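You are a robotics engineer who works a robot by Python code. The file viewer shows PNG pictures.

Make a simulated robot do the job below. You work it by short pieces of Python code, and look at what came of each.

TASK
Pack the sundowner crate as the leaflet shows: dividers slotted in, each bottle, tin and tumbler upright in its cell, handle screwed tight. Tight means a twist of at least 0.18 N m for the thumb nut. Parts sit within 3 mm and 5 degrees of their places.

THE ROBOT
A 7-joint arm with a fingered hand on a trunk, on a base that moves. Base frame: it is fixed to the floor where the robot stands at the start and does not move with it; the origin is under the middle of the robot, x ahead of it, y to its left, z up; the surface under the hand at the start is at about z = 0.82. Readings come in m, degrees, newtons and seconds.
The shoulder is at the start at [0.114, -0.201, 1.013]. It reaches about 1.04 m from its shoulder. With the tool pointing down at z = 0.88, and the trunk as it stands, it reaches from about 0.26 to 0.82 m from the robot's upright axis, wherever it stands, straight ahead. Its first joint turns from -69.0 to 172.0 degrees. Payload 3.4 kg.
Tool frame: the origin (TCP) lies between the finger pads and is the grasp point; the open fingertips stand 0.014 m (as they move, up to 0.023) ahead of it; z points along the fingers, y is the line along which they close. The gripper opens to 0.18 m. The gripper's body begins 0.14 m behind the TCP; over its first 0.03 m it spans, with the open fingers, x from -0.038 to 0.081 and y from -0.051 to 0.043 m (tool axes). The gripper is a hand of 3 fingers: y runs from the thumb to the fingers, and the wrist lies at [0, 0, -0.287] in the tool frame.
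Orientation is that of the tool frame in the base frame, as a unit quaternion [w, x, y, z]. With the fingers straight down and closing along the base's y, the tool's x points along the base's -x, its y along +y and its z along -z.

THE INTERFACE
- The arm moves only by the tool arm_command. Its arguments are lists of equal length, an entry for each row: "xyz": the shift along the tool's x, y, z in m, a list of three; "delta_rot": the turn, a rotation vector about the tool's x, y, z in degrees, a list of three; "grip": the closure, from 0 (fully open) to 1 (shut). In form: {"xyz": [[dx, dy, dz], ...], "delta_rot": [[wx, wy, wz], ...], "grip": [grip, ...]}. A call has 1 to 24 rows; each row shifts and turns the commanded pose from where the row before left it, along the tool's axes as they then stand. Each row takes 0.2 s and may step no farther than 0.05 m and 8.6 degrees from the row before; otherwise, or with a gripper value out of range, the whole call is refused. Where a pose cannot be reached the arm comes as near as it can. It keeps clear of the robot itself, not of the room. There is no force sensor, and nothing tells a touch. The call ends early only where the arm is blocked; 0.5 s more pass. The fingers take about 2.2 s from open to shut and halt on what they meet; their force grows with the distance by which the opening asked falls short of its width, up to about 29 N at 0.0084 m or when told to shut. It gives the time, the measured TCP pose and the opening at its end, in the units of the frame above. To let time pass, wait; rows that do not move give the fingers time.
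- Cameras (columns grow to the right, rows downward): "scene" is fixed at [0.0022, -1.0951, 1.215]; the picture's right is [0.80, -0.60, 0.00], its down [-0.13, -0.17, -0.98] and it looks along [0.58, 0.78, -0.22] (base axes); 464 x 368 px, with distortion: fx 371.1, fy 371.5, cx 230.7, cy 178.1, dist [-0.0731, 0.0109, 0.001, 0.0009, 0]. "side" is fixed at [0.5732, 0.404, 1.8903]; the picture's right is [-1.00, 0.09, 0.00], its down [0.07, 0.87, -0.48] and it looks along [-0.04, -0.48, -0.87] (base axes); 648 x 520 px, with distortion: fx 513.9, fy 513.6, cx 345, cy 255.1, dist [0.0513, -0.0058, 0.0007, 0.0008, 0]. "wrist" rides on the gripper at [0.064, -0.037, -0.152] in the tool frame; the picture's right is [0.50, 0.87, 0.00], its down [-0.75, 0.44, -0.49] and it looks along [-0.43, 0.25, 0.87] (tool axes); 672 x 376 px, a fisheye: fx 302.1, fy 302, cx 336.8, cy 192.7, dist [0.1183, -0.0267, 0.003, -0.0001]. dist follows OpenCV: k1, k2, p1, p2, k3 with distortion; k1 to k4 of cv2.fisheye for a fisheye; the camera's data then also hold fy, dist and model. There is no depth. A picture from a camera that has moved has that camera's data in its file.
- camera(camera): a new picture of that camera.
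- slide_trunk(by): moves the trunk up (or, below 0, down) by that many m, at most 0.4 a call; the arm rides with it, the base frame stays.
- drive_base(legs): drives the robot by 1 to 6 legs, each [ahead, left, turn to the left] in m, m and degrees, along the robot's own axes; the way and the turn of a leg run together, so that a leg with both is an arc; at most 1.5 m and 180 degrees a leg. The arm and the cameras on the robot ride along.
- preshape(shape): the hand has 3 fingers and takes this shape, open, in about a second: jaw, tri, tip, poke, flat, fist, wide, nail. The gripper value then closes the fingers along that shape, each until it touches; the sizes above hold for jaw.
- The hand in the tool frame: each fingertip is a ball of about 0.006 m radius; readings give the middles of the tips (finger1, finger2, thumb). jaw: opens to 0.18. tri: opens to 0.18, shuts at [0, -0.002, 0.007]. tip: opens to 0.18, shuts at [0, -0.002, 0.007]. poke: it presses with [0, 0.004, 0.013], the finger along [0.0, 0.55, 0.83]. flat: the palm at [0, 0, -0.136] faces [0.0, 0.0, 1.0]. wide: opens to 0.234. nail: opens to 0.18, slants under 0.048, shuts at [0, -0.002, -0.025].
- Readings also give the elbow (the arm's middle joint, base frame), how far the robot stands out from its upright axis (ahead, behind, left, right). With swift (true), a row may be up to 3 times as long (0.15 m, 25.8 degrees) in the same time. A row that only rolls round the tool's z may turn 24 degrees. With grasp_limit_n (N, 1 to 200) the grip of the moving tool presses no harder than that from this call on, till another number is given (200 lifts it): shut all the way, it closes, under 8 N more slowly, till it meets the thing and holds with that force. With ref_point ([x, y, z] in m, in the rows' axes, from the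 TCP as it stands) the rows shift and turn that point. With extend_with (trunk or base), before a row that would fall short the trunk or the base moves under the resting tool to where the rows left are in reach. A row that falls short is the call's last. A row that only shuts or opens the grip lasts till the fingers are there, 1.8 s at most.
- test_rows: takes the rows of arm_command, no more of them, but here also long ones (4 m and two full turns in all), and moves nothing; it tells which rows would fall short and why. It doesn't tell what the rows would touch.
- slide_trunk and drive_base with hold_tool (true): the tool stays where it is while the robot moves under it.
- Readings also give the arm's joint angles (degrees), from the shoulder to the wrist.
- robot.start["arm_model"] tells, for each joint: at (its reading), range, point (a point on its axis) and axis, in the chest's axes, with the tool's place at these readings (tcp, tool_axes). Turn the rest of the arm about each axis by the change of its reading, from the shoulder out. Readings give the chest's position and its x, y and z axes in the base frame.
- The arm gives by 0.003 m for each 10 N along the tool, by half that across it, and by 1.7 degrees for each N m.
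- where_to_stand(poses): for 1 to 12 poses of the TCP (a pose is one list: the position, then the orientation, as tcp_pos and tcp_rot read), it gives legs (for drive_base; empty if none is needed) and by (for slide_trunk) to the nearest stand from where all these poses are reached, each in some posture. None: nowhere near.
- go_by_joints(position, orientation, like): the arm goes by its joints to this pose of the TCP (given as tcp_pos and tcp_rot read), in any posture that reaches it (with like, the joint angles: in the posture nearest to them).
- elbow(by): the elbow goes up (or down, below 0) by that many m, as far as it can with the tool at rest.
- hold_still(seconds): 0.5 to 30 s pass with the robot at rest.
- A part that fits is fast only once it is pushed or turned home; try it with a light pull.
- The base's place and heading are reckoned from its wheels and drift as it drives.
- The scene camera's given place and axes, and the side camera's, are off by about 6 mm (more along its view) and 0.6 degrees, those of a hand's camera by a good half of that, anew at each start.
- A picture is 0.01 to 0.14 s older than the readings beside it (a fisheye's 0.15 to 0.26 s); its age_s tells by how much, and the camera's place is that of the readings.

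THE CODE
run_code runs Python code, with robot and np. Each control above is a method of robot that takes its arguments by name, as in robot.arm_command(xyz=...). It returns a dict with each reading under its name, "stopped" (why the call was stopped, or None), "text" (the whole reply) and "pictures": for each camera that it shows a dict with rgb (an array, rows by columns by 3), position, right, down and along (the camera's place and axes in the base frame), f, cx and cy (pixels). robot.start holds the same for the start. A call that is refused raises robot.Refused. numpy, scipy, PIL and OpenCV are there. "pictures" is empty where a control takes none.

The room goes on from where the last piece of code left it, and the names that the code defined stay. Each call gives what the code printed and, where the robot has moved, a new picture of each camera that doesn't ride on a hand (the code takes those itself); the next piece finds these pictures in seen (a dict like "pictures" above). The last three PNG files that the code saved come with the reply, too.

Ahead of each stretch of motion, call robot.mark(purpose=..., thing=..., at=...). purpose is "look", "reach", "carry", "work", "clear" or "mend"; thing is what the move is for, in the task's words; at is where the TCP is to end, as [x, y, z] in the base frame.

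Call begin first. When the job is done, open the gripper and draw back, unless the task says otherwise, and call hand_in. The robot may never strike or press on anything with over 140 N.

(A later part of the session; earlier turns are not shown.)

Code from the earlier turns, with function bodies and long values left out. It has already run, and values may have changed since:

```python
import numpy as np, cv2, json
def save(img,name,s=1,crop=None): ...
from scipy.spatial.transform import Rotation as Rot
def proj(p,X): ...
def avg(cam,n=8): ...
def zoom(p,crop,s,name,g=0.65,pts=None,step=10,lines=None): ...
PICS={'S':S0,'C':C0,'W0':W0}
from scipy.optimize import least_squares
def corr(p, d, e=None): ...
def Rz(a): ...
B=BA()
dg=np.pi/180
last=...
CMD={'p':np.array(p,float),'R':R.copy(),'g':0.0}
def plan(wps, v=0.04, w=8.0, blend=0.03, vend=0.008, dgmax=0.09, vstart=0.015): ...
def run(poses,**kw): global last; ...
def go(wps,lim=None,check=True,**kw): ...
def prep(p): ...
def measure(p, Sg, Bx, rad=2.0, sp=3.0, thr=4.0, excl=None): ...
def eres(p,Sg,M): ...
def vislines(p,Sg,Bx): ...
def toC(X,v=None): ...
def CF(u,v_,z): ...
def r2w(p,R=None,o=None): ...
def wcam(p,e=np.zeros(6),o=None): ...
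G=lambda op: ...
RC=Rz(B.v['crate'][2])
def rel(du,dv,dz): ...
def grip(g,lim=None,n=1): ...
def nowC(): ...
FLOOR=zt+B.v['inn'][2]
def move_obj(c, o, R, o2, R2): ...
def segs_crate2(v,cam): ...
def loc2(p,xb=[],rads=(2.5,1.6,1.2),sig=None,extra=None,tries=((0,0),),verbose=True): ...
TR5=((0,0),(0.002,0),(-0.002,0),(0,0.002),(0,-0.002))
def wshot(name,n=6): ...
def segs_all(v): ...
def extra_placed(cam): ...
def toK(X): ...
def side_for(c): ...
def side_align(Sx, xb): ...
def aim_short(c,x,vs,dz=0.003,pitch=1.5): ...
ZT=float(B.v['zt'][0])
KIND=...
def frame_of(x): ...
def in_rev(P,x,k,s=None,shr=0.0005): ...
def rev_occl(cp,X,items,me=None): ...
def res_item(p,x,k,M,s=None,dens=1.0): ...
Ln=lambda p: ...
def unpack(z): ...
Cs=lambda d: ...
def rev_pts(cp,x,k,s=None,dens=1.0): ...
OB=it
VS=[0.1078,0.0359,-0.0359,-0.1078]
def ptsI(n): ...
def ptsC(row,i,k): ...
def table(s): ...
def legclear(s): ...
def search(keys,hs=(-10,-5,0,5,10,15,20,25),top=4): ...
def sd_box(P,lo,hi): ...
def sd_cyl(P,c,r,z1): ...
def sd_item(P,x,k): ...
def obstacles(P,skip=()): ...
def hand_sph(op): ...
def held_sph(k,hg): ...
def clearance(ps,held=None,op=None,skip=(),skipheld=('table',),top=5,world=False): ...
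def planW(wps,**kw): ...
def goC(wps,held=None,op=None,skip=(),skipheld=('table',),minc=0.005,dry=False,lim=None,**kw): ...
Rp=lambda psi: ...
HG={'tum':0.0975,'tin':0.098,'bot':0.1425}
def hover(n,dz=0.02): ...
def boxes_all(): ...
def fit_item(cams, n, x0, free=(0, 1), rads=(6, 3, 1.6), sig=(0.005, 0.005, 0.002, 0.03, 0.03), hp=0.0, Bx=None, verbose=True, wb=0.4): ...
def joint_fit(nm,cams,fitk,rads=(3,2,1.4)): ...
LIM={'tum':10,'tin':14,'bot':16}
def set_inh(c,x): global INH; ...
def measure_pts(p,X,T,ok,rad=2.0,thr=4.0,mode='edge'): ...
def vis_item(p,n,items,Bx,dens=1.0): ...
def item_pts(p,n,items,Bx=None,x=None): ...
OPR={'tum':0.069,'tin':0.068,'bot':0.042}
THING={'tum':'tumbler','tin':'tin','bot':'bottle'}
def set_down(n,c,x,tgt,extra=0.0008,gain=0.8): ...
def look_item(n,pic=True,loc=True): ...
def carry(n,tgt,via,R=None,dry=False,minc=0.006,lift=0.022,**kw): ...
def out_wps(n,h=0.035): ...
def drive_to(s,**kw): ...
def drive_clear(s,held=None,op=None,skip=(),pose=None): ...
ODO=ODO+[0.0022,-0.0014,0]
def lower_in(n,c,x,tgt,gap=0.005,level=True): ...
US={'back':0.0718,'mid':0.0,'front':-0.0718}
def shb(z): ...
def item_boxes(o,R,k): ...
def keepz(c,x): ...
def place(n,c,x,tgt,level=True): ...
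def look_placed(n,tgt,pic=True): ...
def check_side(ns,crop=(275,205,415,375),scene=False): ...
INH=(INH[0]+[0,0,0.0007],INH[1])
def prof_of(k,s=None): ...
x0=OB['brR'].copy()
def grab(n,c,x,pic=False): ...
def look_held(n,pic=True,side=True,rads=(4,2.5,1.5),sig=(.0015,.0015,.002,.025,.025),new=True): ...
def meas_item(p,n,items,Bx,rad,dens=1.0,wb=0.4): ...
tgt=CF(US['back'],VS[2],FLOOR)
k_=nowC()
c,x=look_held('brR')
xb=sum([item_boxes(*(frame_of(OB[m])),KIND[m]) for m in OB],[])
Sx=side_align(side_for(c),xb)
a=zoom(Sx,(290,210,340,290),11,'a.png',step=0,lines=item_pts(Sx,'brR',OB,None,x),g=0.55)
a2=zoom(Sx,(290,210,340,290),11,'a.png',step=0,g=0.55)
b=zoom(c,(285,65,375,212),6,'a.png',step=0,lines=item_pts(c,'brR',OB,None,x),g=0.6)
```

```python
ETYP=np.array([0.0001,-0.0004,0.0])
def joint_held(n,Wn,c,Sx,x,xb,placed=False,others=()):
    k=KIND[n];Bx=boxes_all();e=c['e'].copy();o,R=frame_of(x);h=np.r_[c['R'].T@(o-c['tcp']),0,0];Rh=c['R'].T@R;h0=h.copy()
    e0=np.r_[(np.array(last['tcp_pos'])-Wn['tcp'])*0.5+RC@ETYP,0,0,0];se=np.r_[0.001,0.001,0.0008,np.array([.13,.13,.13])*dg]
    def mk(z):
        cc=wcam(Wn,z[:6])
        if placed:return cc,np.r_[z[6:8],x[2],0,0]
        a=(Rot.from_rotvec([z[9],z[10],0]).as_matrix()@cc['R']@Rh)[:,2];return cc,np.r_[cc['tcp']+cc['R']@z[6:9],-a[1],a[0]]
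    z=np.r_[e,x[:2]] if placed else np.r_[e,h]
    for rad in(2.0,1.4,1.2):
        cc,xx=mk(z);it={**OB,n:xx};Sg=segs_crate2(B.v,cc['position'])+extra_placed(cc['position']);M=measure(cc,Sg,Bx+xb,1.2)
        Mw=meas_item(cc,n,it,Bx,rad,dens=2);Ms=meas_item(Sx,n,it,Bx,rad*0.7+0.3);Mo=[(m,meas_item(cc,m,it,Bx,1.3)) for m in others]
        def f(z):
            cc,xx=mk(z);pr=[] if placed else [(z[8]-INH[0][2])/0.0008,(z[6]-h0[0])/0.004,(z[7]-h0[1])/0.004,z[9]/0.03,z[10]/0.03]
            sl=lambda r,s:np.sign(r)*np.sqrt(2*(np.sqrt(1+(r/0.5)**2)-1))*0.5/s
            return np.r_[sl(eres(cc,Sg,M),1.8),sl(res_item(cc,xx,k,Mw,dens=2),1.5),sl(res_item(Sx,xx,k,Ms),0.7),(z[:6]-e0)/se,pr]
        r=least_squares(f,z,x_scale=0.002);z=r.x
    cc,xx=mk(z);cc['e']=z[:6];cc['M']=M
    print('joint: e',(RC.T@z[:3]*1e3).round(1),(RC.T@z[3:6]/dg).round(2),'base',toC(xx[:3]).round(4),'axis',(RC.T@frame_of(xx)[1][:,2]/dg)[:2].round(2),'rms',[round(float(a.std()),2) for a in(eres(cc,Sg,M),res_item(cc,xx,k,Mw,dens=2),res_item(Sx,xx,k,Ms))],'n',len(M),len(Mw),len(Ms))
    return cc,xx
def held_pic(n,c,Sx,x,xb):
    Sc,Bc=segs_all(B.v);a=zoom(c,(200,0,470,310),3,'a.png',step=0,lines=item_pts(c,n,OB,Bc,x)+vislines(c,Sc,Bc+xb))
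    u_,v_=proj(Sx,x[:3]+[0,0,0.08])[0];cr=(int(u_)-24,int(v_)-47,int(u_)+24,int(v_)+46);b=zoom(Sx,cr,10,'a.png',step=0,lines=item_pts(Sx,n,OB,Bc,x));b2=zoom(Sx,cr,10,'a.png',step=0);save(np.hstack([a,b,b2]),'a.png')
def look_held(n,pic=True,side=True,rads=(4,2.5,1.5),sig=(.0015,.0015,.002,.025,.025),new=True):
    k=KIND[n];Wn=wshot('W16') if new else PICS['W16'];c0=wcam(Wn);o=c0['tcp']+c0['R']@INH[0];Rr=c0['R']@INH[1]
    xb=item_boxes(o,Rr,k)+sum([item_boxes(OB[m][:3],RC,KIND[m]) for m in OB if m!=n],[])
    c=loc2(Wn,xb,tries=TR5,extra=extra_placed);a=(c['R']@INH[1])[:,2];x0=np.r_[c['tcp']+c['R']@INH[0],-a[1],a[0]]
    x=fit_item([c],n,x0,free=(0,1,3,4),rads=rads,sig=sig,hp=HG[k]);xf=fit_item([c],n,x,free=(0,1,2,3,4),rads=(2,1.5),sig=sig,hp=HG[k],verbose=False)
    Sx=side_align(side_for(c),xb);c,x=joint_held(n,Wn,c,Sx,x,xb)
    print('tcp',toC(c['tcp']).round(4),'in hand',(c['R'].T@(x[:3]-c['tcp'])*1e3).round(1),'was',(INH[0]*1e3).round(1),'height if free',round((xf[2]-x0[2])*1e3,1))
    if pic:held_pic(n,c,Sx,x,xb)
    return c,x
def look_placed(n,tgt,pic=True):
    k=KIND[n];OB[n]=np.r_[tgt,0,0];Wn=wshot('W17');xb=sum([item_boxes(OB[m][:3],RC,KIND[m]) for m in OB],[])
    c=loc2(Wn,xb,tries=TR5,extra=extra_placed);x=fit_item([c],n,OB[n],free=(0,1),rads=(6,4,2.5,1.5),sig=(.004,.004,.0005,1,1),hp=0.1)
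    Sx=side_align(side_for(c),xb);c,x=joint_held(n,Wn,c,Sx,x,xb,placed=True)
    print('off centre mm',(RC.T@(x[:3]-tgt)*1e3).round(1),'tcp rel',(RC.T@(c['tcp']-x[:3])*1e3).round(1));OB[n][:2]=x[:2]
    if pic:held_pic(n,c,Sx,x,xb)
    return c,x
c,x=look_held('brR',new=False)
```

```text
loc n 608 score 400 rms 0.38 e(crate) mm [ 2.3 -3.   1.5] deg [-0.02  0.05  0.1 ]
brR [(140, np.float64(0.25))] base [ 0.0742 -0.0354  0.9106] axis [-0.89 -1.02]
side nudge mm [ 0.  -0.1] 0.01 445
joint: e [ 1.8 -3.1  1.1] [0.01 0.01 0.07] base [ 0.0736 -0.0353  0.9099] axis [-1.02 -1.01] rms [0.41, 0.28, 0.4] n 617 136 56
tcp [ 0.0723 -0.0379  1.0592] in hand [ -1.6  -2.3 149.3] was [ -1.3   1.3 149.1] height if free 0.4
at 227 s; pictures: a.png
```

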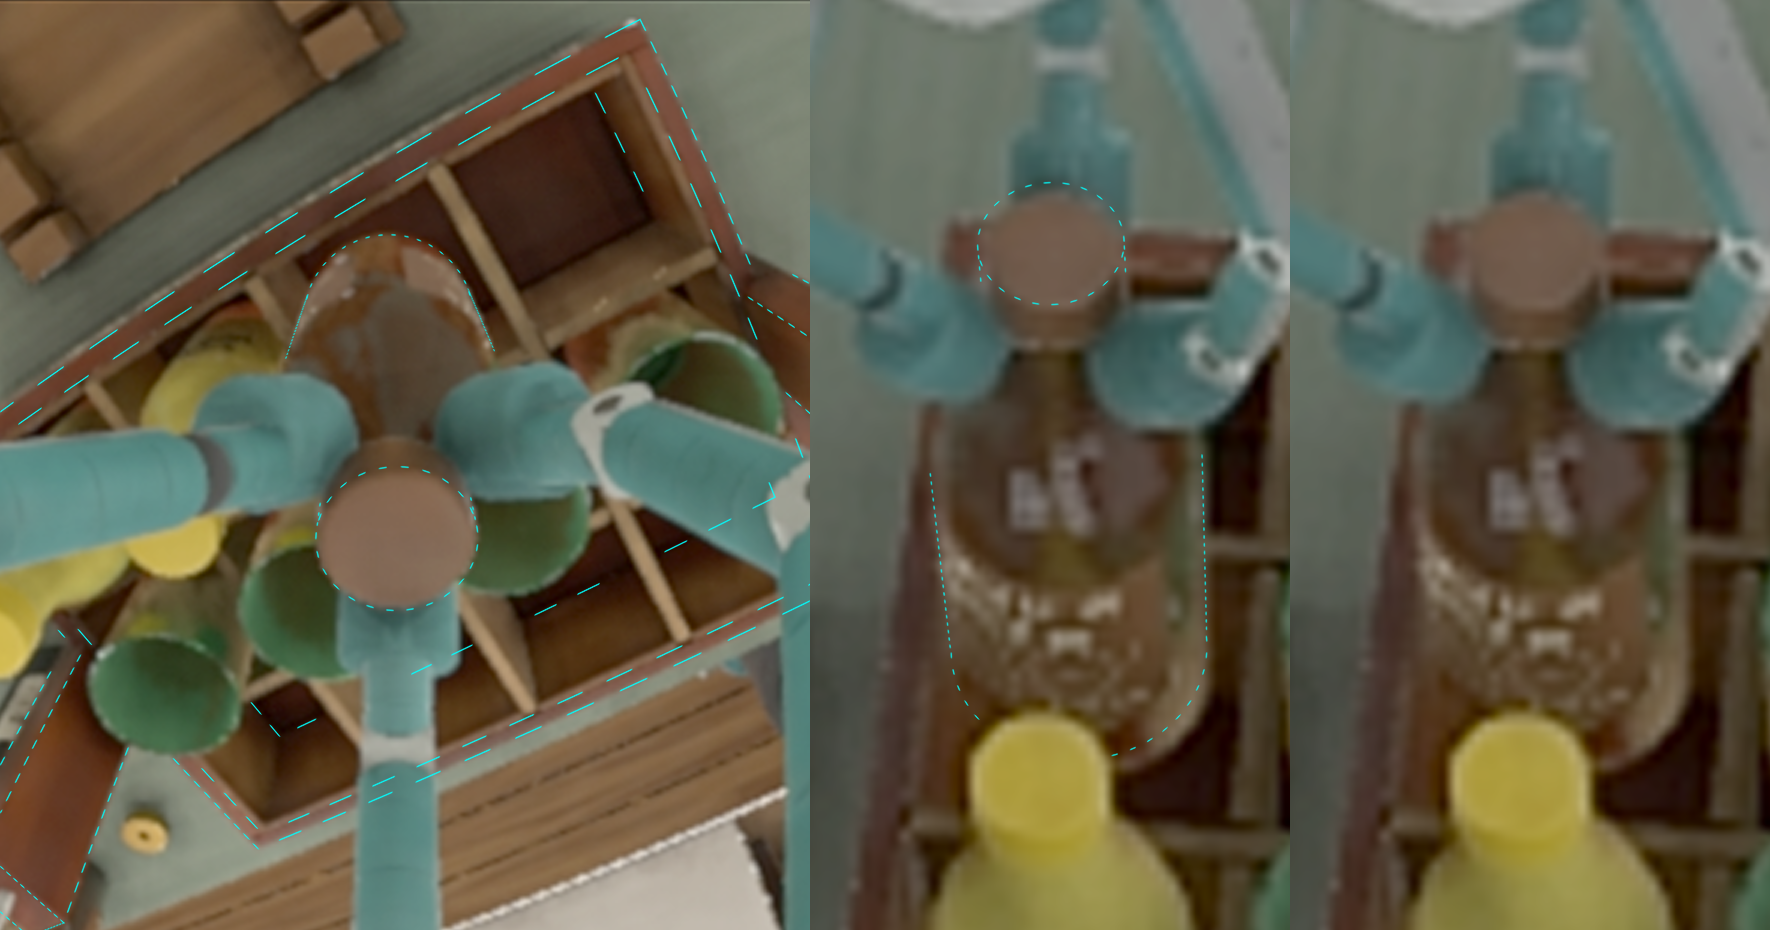

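```python
x[:2]-=RC[:2,0]*0.0005
lower_in('brR',c,keepz(c,x),tgt)
c,x=look_held('brR');x=keepz(c,x);print('to go mm',(RC.T@(tgt-x[:3])*1e3).round(1))
OB['brR']=x.copy()
for n in ['yRn','yRf']:fit_item([c],n,OB[n],free=(0,1),rads=(4,2.5,1.5),sig=(.004,.004,.0005,1,1),hp=0.1)
```

```text
6 rows; clearance mm: [('hand-yRn', 42, 'row5'), ('hand-tRn', 43, 'row5'), ('hand-tLn', 63, 'row5')]
t 228.7 tcp [0.5963, -0.1199, 0.9842] err mm [-0.2  0.4 -0.6] deg [-0.07 -0.09  0.06] open 0.0211 q [112.1, 14.2, -107.8, 85.1, -70.6, 79.3, 45.6] stopped None
loc n 693 score 379 rms 0.45 e(crate) mm [ 0.8 -1.9 -0.8] deg [ 0.1  -0.17 -0.05]
brR [(138, np.float64(0.2))] base [ 0.0726 -0.0339  0.8353] axis [-1.32 -1.65]
side nudge mm [ 0.  -0.1] 0.0 443
joint: e [ 0.9 -1.7 -0.9] [ 0.01 -0.07 -0.02] base [ 0.0725 -0.034   0.835 ] axis [-1.39 -1.48] rms [0.45, 0.24, 0.3] n 687 140 37
tcp [ 0.0703 -0.0376  0.9844] in hand [ -2.1  -3.5 149.4] was [ -1.9  -1.8 149.1] height if free -0.0
to go mm [-0.7 -1.9 -4.2]
yRn [(92, np.float64(0.43))] base [0.0699 0.0347 0.8311] axis [0. 0.]
yRf [(0, 0)] base [0.0704 0.107  0.8311] axis [0. 0.]
at 229 s; pictures: scene, side, a.png
```

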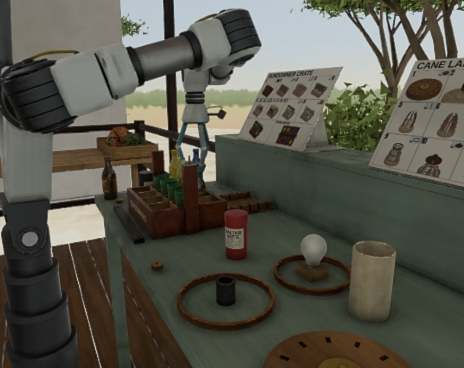

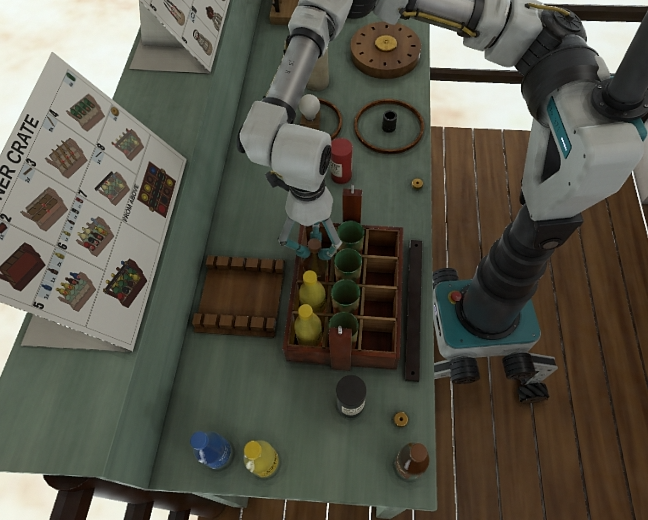

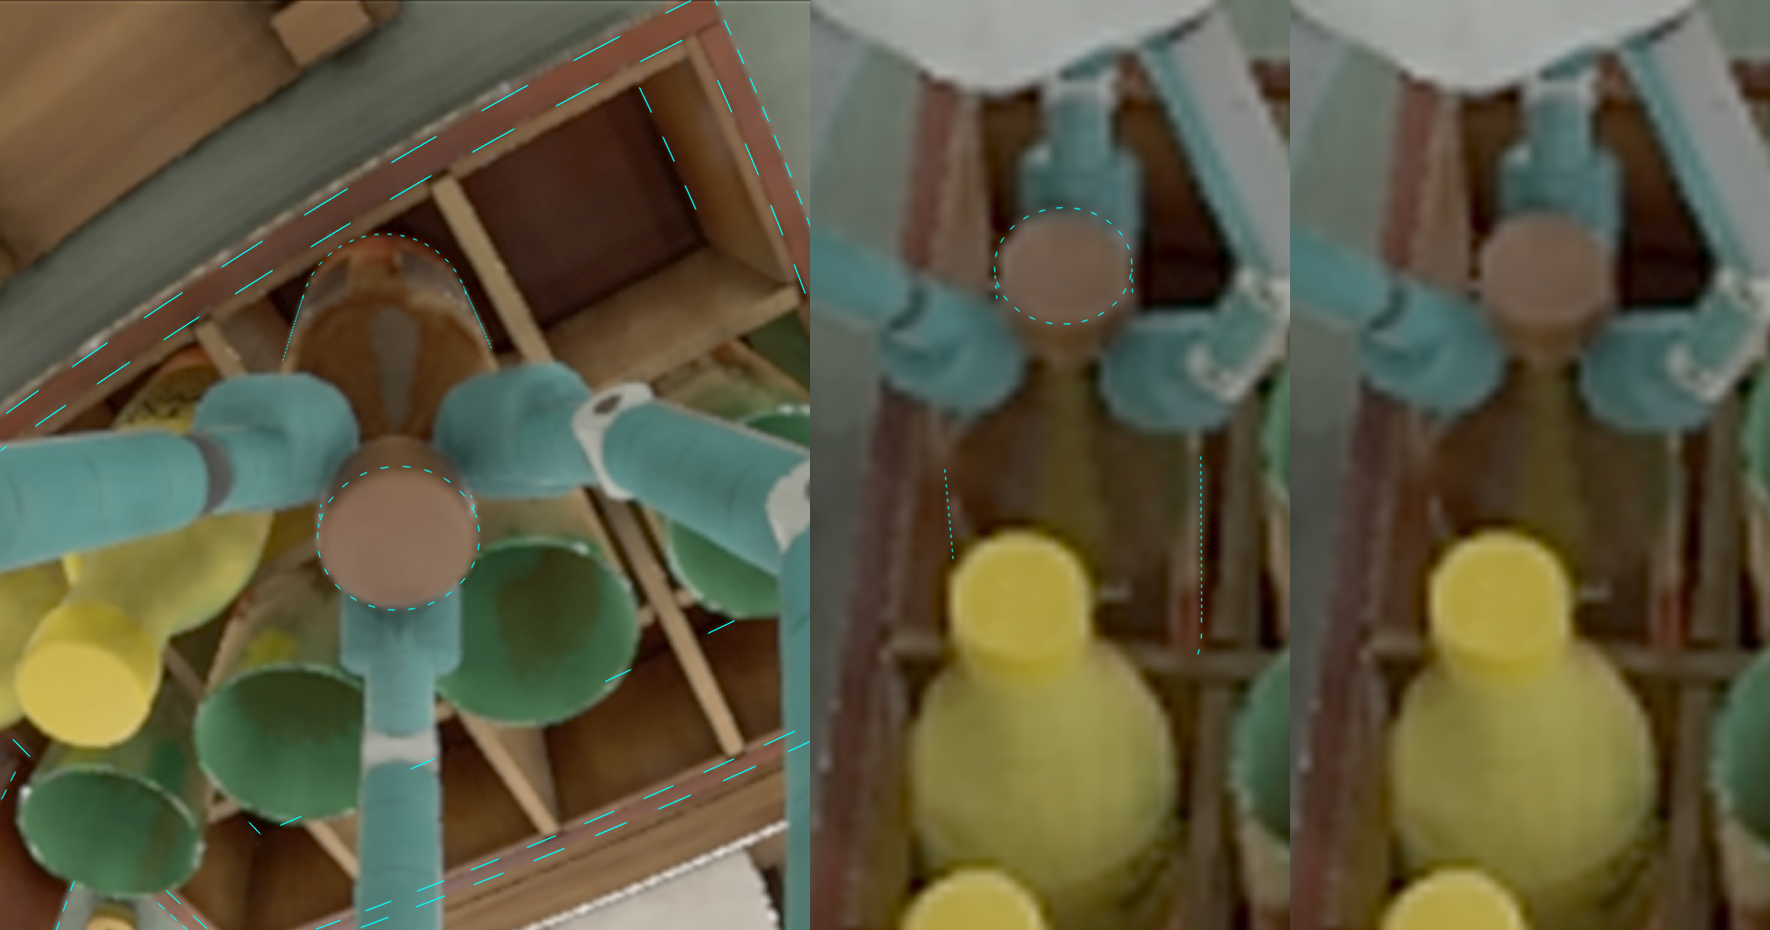

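```python
def settle(n,c,x,tgt,extra=0.0003,gain=0.9,level=0.9):
    o,R=frame_of(x);d=tgt-o;assert -0.012<d[2]<0;R2=frame_of(np.r_[x[:3],x[3:]*(1-level)])[1] if np.hypot(x[3],x[4])>0.9*dg else R
    p1,R1=move_obj(c,o,R,o+d*[gain,gain,0.4],R2);p2,_=move_obj(c,o,R,o+d*[gain,gain,1]-[0,0,extra],R2);set_inh(c,x)
    go([(p1,R1),(p2,R1)],v=0.0025,vstart=0.002,vend=0.0015,check=False,blend=0.0008,w=1.0)
def release(n,tgt):
    k=KIND[n];robot.mark(purpose='clear',thing=THING[k],at=[float(a) for a in r2w(CMD['p'])]);grip(G(OPR[k]));return look_placed(n,tgt)
settle('brR',c,x,tgt)
c,x=look_held('brR');print('to go mm',(RC.T@(tgt-x[:3])*1e3).round(1))
```

```text
t 229.5 tcp [0.5981, -0.1178, 0.9815] err mm [-1.3  1.3  1.1] deg [-0.14 -0.03 -0.1 ] open 0.0209 q [111.4, 12.7, -108.1, 82.2, -69.5, 81.1, 44.0] stopped None
loc n 664 score 377 rms 0.43 e(crate) mm [ 1.1 -2.2 -1.7] deg [ 0.19  0.03 -0.07]
brR [(132, np.float64(0.19))] base [ 0.0721 -0.0358  0.8321] axis [-0.25 -0.27]
side nudge mm [ 0.  -0.1] 0.0 444
joint: e [ 1.  -1.9 -1.6] [0.09 0.02 0.  ] base [ 0.072  -0.0357  0.8319] axis [-0.42 -0.11] rms [0.44, 0.23, 0.36] n 665 133 34
tcp [ 0.0727 -0.0359  0.9814] in hand [ -1.7  -4.1 149.4] was [ -2.1  -3.5 149.1] height if free -0.1
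to go mm [-0.2 -0.2 -0.8]
at 230 s; pictures: scene, side, a.png
```

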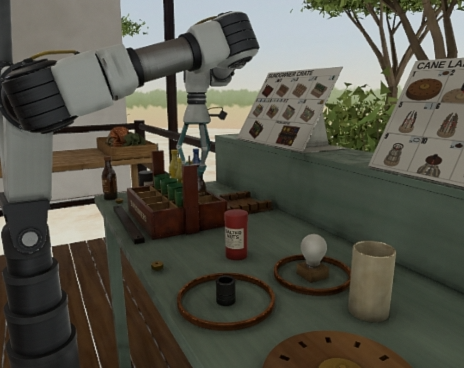

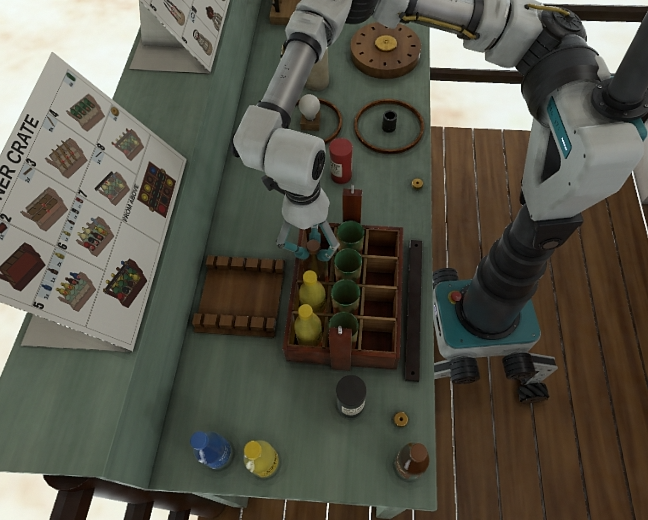

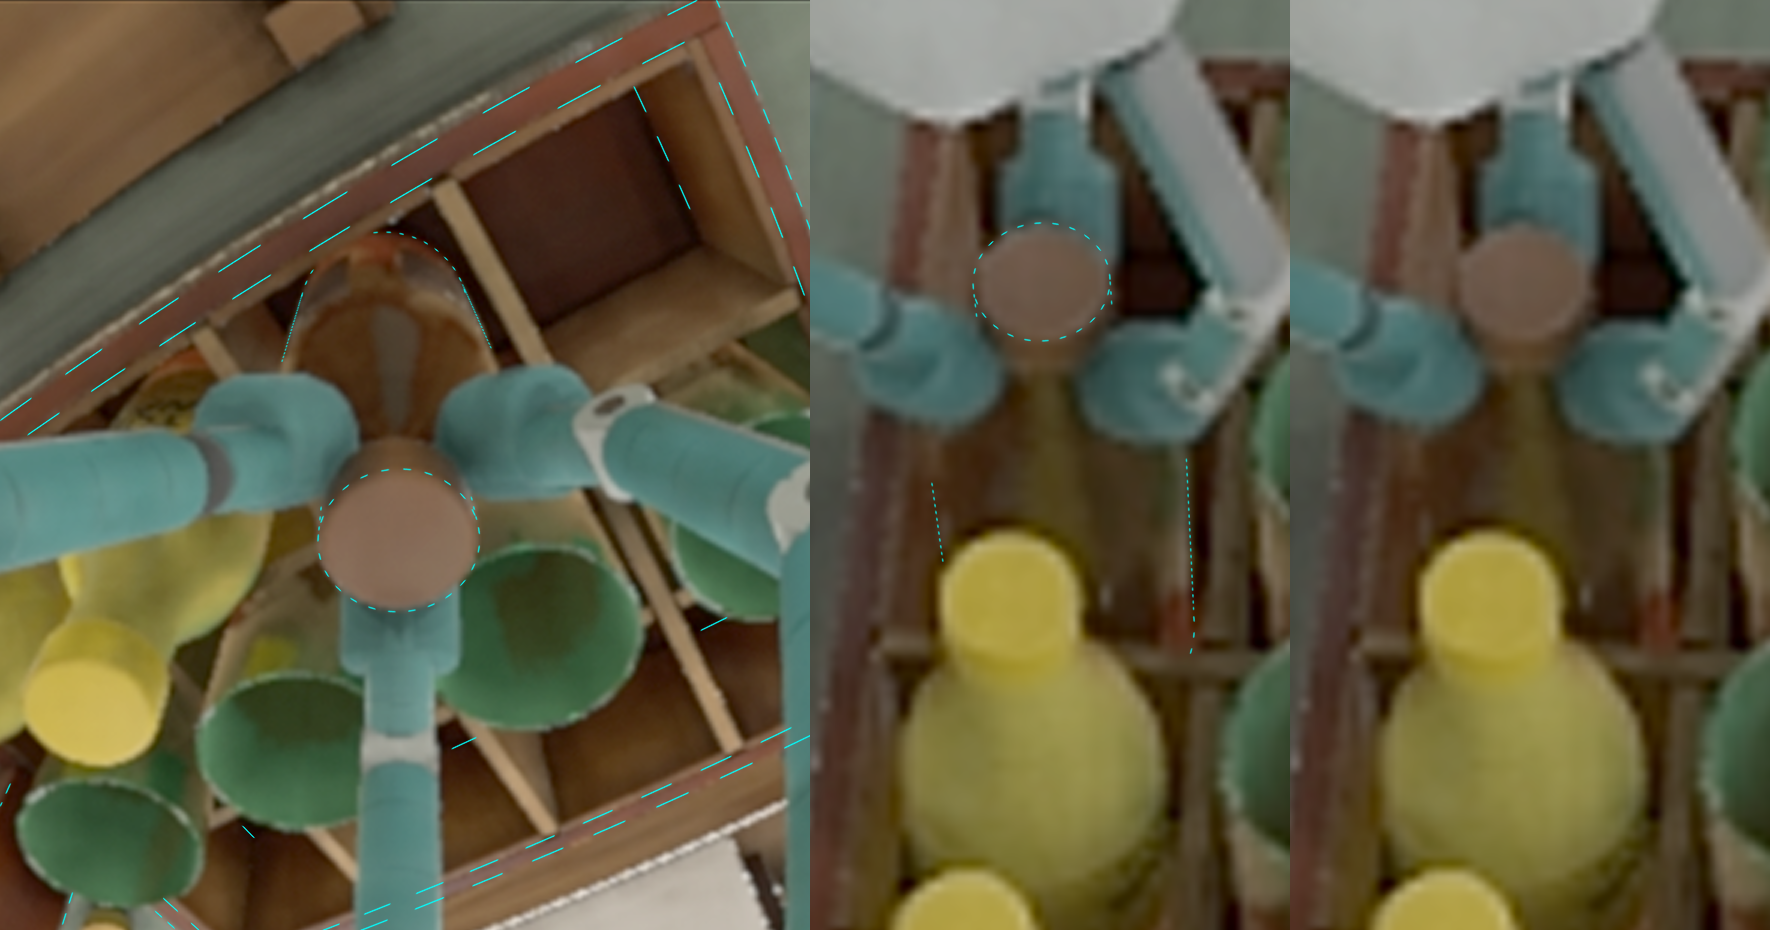

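```python
c,x=release('brR',tgt)
xb=sum([item_boxes(OB[m][:3],RC,KIND[m]) for m in OB],[]);Sx=side_align(side_for(c),xb)
for n in ['yRn','yRf']:
    fit_item([Sx],n,OB[n],free=(0,1),rads=(2.5,1.5),sig=(.004,.004,.0005,1,1),hp=0.1);fit_item([c],n,OB[n],free=(0,1),rads=(4,2.5,1.5),sig=(.004,.004,.0005,1,1),hp=0.1)
```

```text
t 230.9 tcp [0.598, -0.1191, 0.9801] err mm [-1.4 -0.  -0.3] deg [-0.23  0.03  0.06] open 0.0445 q [111.2, 12.7, -108.2, 82.1, -69.7, 81.0, 43.9] stopped None
loc n 688 score 394 rms 0.45 e(crate) mm [ 0.4 -1.4 -0.4] deg [-0.   -0.01 -0.11]
brR [(154, np.float64(0.3))] base [ 0.072  -0.0357  0.8311] axis [0. 0.]
side nudge mm [ 0.  -0.1] 0.0 437
joint: e [ 0.3 -1.3 -0.5] [-0.   -0.01 -0.06] base [ 0.0716 -0.0356  0.8311] axis [0. 0.] rms [0.46, 0.33, 0.4] n 686 152 50
off centre mm [-0.2  0.3  0. ] tcp rel [  1.2  -0.5 147.5]
side nudge mm [ 0.  -0.1] 0.0 436
yRn [(68, np.float64(0.36))] base [0.0695 0.0346 0.8311] axis [0. 0.]
yRn [(71, np.float64(0.31))] base [0.0695 0.0345 0.8311] axis [0. 0.]
yRf [(83, np.float64(0.24))] base [0.0704 0.1068 0.8311] axis [0. 0.]
yRf [(0, 0)] base [0.0704 0.107  0.8311] axis [0. 0.]
at 231 s; pictures: scene, side, a.png
```

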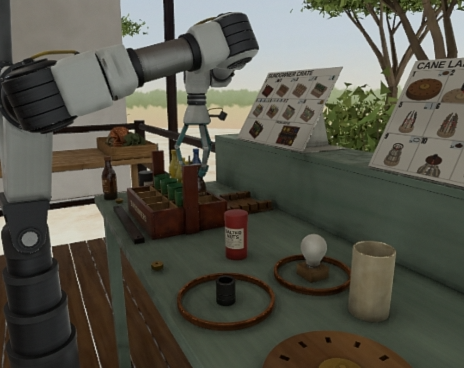

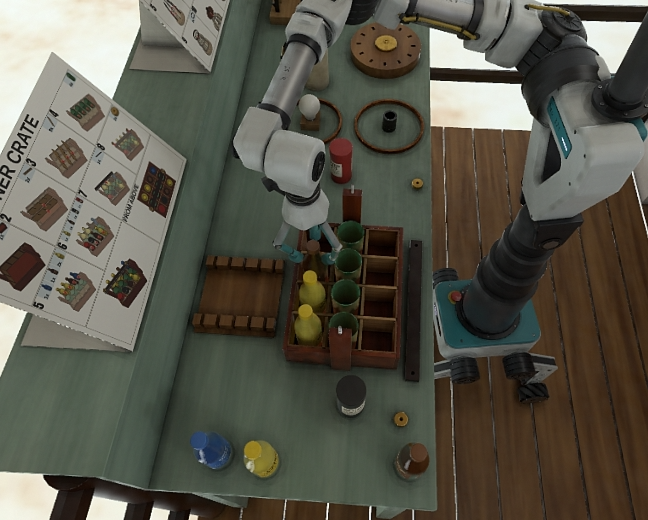

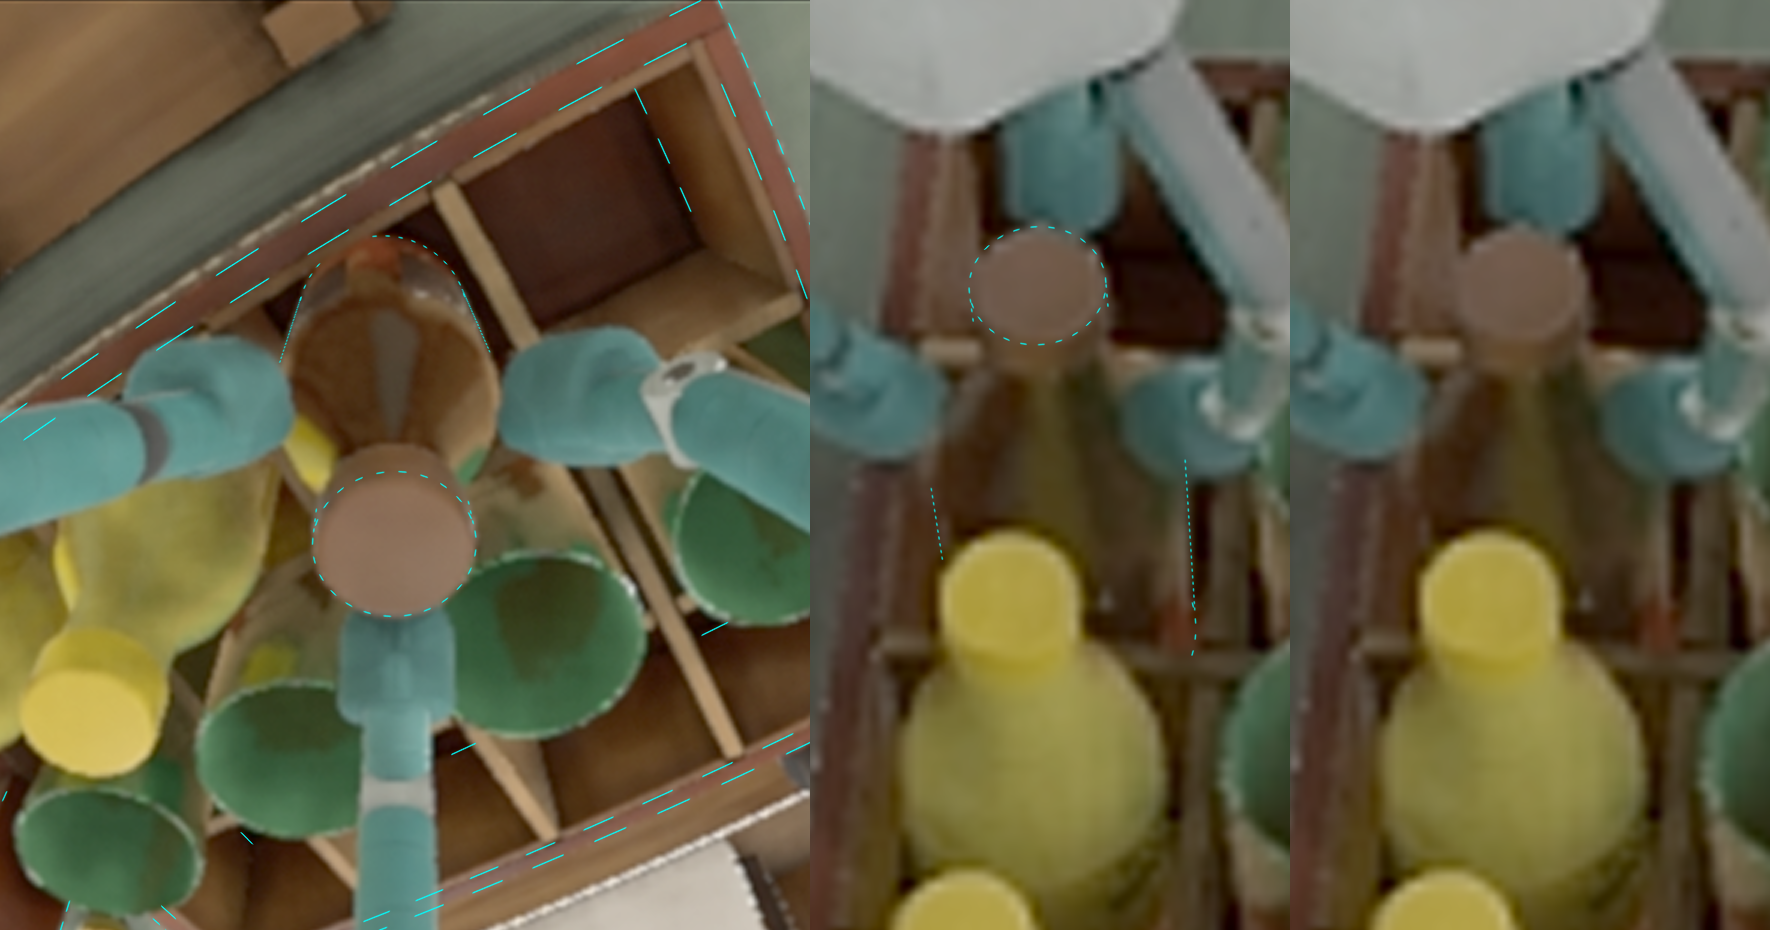

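```python
OB['yRn'][:2]=CF(0.0695,0.0346,0)[:2];tgt=CF(US['back'],VS[1],FLOOR)
robot.mark(purpose='mend',thing='bottle',at=[float(a) for a in tgt+[0,0,0.15]])
k_=nowC();off=toC(c['tcp'])-k_;print(off)
t=toC(OB['yRn'][:3])-off*[1,1,0]
goC([(CF(k_[0],k_[1],k_[2]+0.042),None,None,0.014),(CF(t[0],t[1],k_[2]+0.042),Rp(-150),None,0.025),(CF(t[0],t[1],FLOOR+0.1497),None,None,0.011)],vstart=0.006,vend=0.004,blend=0.01,minc=0.003)
c,x=look_placed('yRn',tgt)
```

```text
[-0.0004 -0.0013 -0.0018]
10 rows; clearance mm: [('hand-yRn', 7, 'row7'), ('hand-brR', 7, 'row0'), ('hand-tLn', 35, 'row9'), ('hand-tRn', 39, 'row0'), ('hand-yRf', 40, 'row9')]
t 233.5 tcp [0.6078, -0.0486, 0.9802] err mm [ 0.2  0.2 -0.6] deg [-0.12  0.22 -0.04] open 0.0445 q [109.3, 3.6, -107.3, 73.5, -69.4, 79.9, 44.9] stopped None
loc n 786 score 418 rms 0.49 e(crate) mm [ 0.4 -1.6  0.6] deg [-0.11 -0.21  0.1 ]
yRn [(175, np.float64(0.37))] base [0.0698 0.0348 0.8311] axis [0. 0.]
side nudge mm [ 0.  -0.1] 0.0 400
joint: e [ 0.5 -1.6  0.3] [-0.11  0.01  0.1 ] base [0.0696 0.0348 0.8311] axis [0. 0.] rms [0.46, 0.26, 0.48] n 748 178 48
off centre mm [-2.2 -1.1  0. ] tcp rel [ -1.   -0.6 149. ]
at 233 s; pictures: scene, side, a.png
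```

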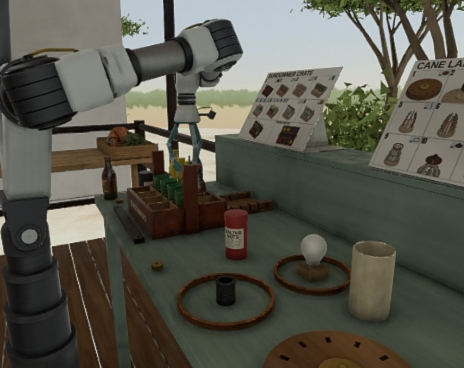

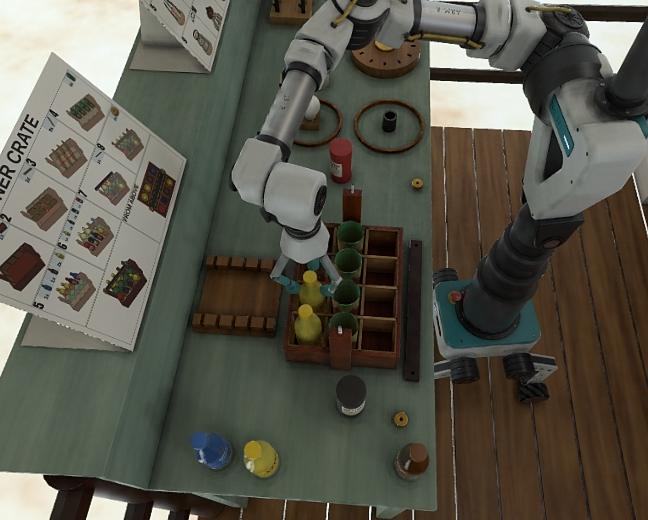

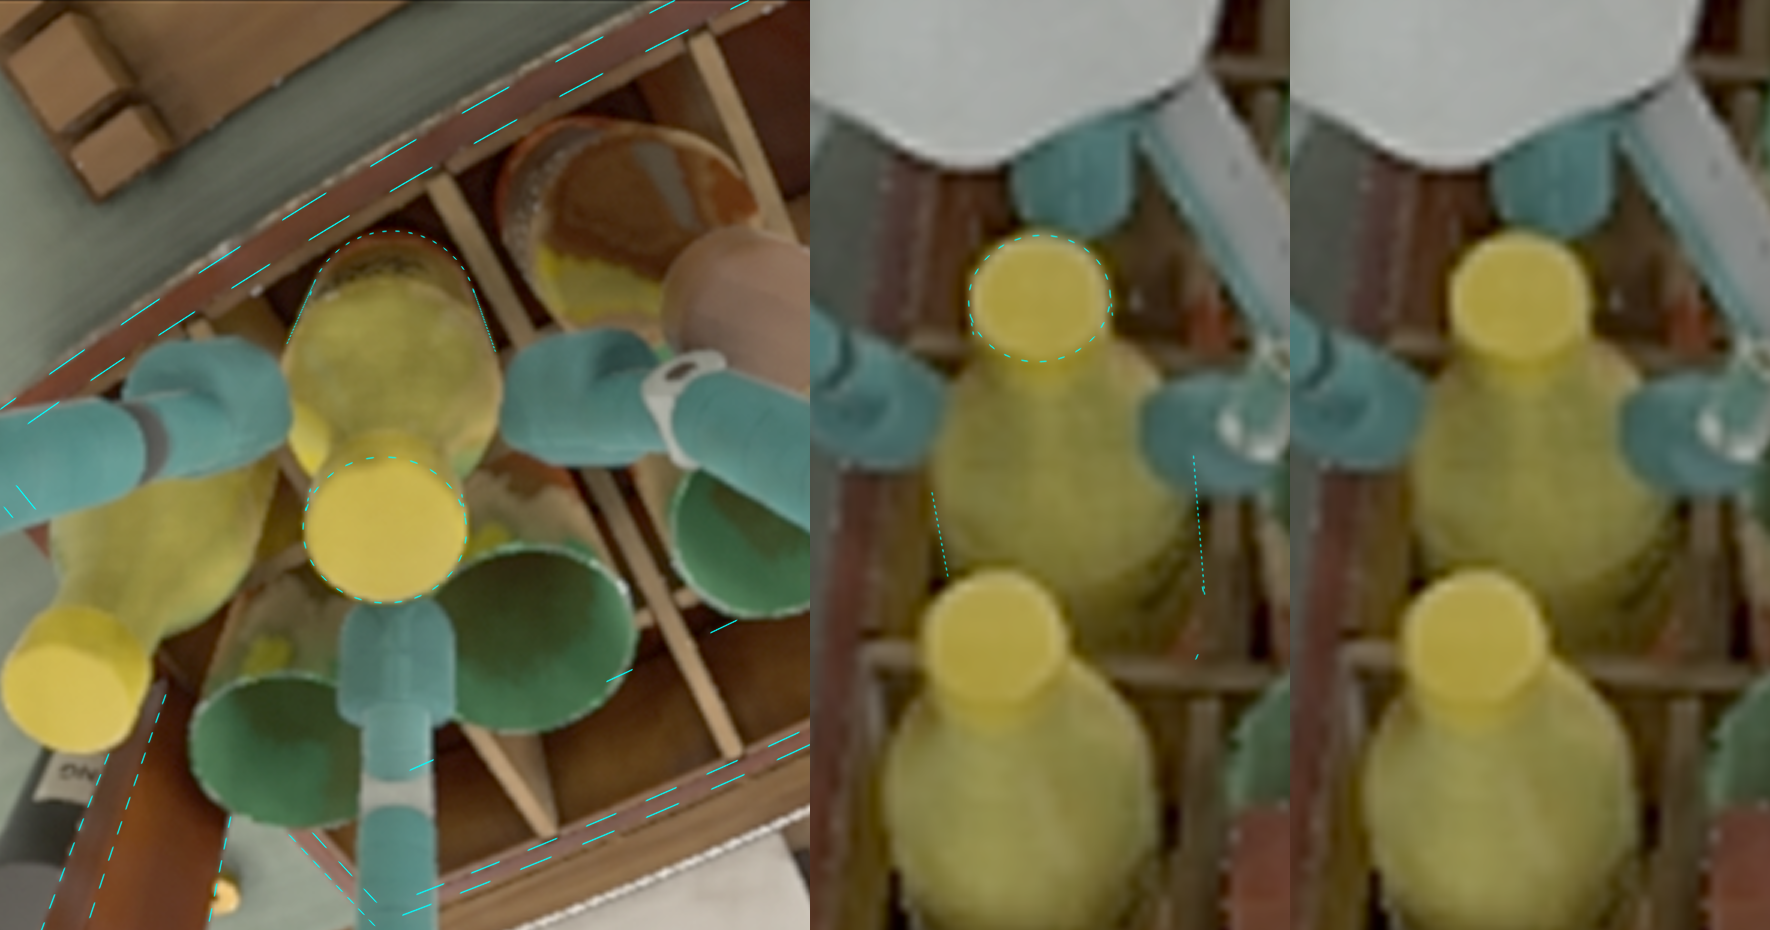

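```python
set_inh(c,x);INH=(np.array([INH[0][0],INH[0][1],0.1497]),INH[1])
grip(1.0,lim=16)
go([(rel(0,0,0.003),),(rel(0.0026,0.0012,0.0045),)],v=0.002,vstart=0.002,vend=0.001,check=False,blend=0.001)
c,x=look_held('yRn');x=keepz(c,x);print('to go mm',(RC.T@(tgt-x[:3])*1e3).round(1))
```

```text
t 235.1 tcp [0.6079, -0.0482, 0.9803] err mm [ 0.3  0.6 -0.5] deg [-0.12  0.22 -0.04] open 0.0207 q [109.3, 3.6, -107.3, 73.5, -69.4, 79.9, 44.9] stopped None
t 236.3 tcp [0.6087, -0.048, 0.9835] err mm [-1.6  0.  -1.8] deg [ 0.04  0.25 -0.04] open 0.0207 q [109.5, 3.4, -107.1, 72.8, -69.2, 80.3, 44.4] stopped None
loc n 783 score 416 rms 0.47 e(crate) mm [-0.1 -1.5 -1.7] deg [-0.03 -0.25 -0.  ]
yRn [(138, np.float64(0.18))] base [0.073  0.0349 0.8324] axis [-1.61  0.09]
side nudge mm [ 0.  -0.1] 0.0 411
joint: e [ 0.  -1.4 -1.7] [-0.02 -0.16  0.01] base [0.0729 0.035  0.8326] axis [-1.57  0.09] rms [0.46, 0.17, 0.2] n 759 138 39
tcp [0.0711 0.0353 0.9821] in hand [  1.3  -1.6 149.5] was [  0.   -1.7 149.7] height if free 0.9
to go mm [-1.1  0.9 -1.3]
at 236 s; pictures: scene, side, a.png
```

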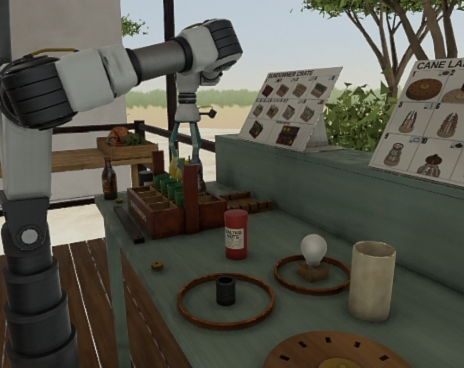

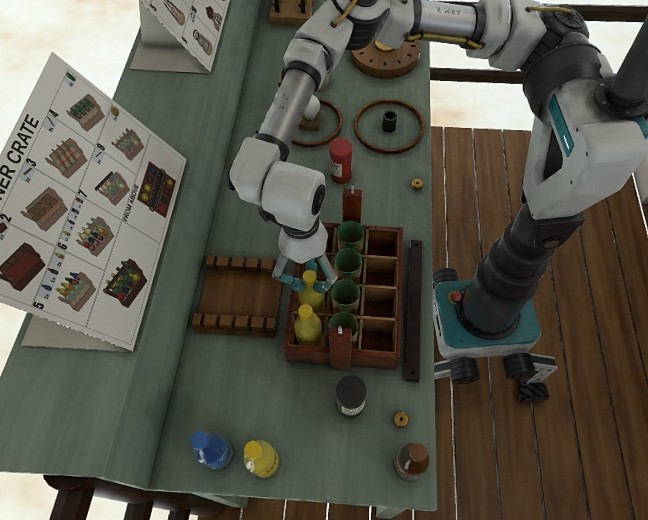

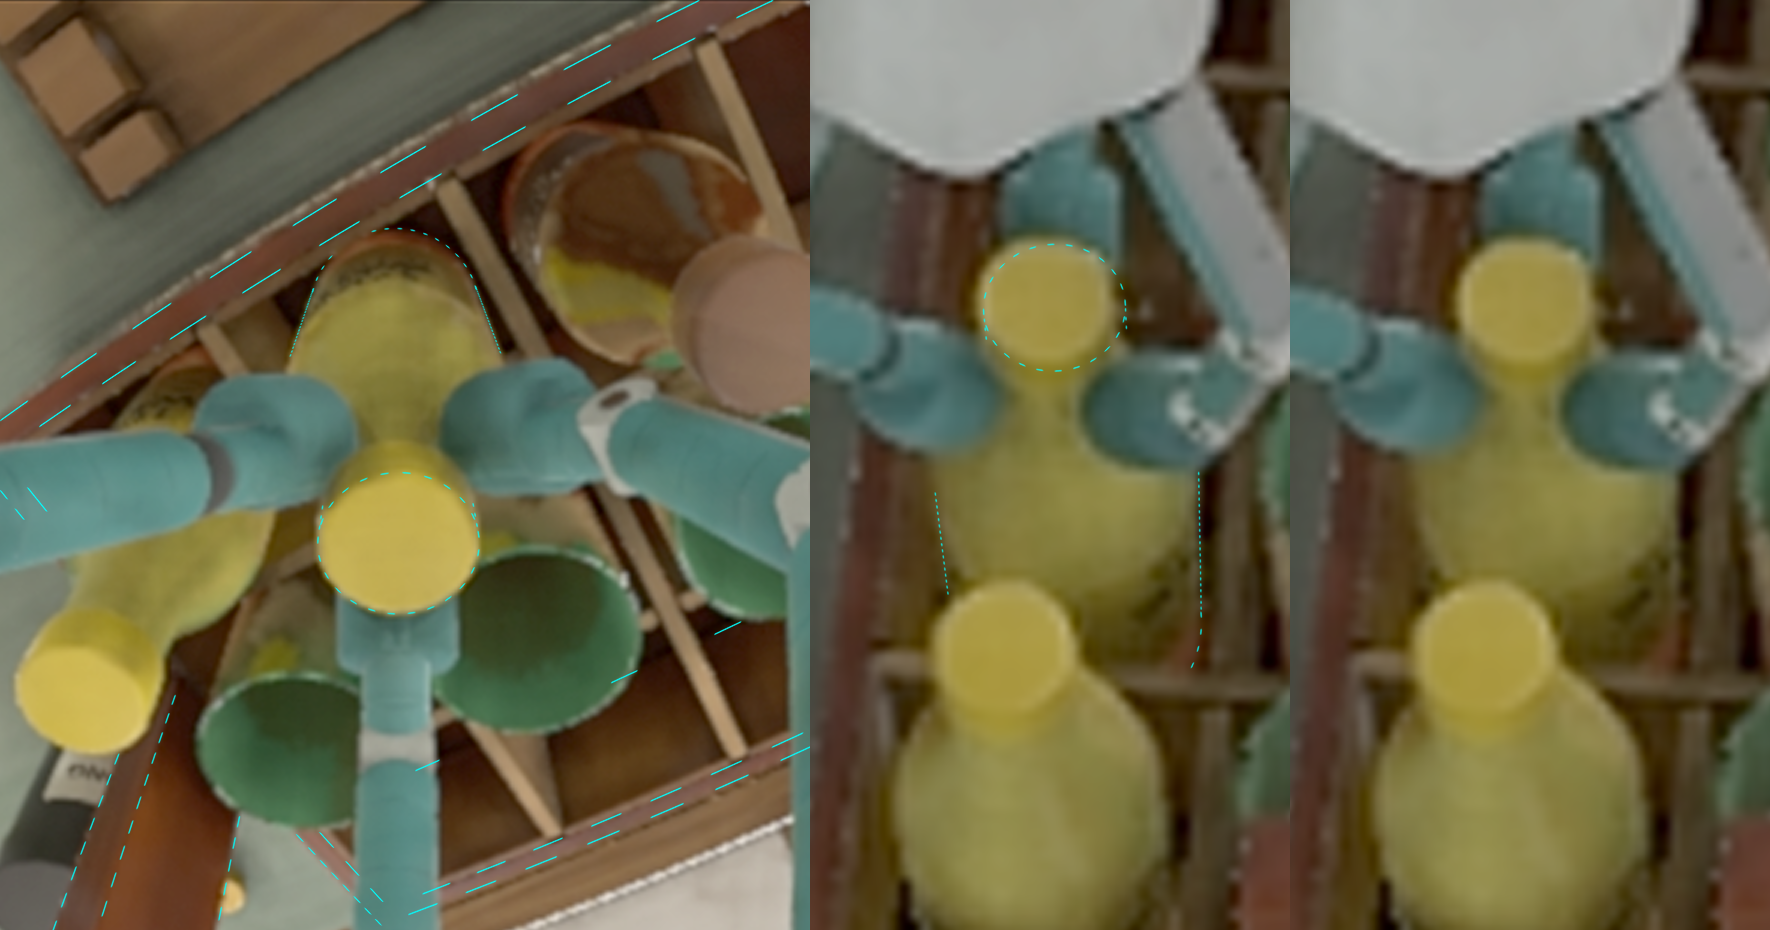

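```python
go([(rel(0,0.0006,-0.002),),(rel(0,0.0006,-0.0046),)],v=0.002,vstart=0.002,vend=0.0012,check=False,blend=0.0008)
c,x=release('yRn',tgt)
```

```text
t 237.1 tcp [0.6088, -0.0484, 0.9794] err mm [-1.6 -1.  -1.3] deg [-0.12  0.22 -0.04] open 0.0207 q [109.2, 3.4, -107.3, 72.8, -69.4, 80.1, 44.4] stopped None
t 238.5 tcp [0.6084, -0.0482, 0.9795] err mm [-2.  -0.8 -1.2] deg [-0.12  0.22 -0.04] open 0.0458 q [109.2, 3.4, -107.3, 72.7, -69.4, 80.1, 44.4] stopped None
loc n 733 score 393 rms 0.45 e(crate) mm [ 1.  -0.7 -1.3] deg [-0.   -0.09  0.03]
yRn [(166, np.float64(0.27))] base [0.0724 0.0359 0.8311] axis [0. 0.]
side nudge mm [ 0.  -0.1] 0.0 404
joint: e [ 0.9 -0.6 -1.4] [-0.03 -0.05  0.06] base [0.0722 0.036  0.8311] axis [0. 0.] rms [0.45, 0.25, 0.27] n 731 162 50
off centre mm [0.4 0.1 0. ] tcp rel [ -0.7   0.2 147.9]
at 239 s; pictures: scene, side, a.png
```

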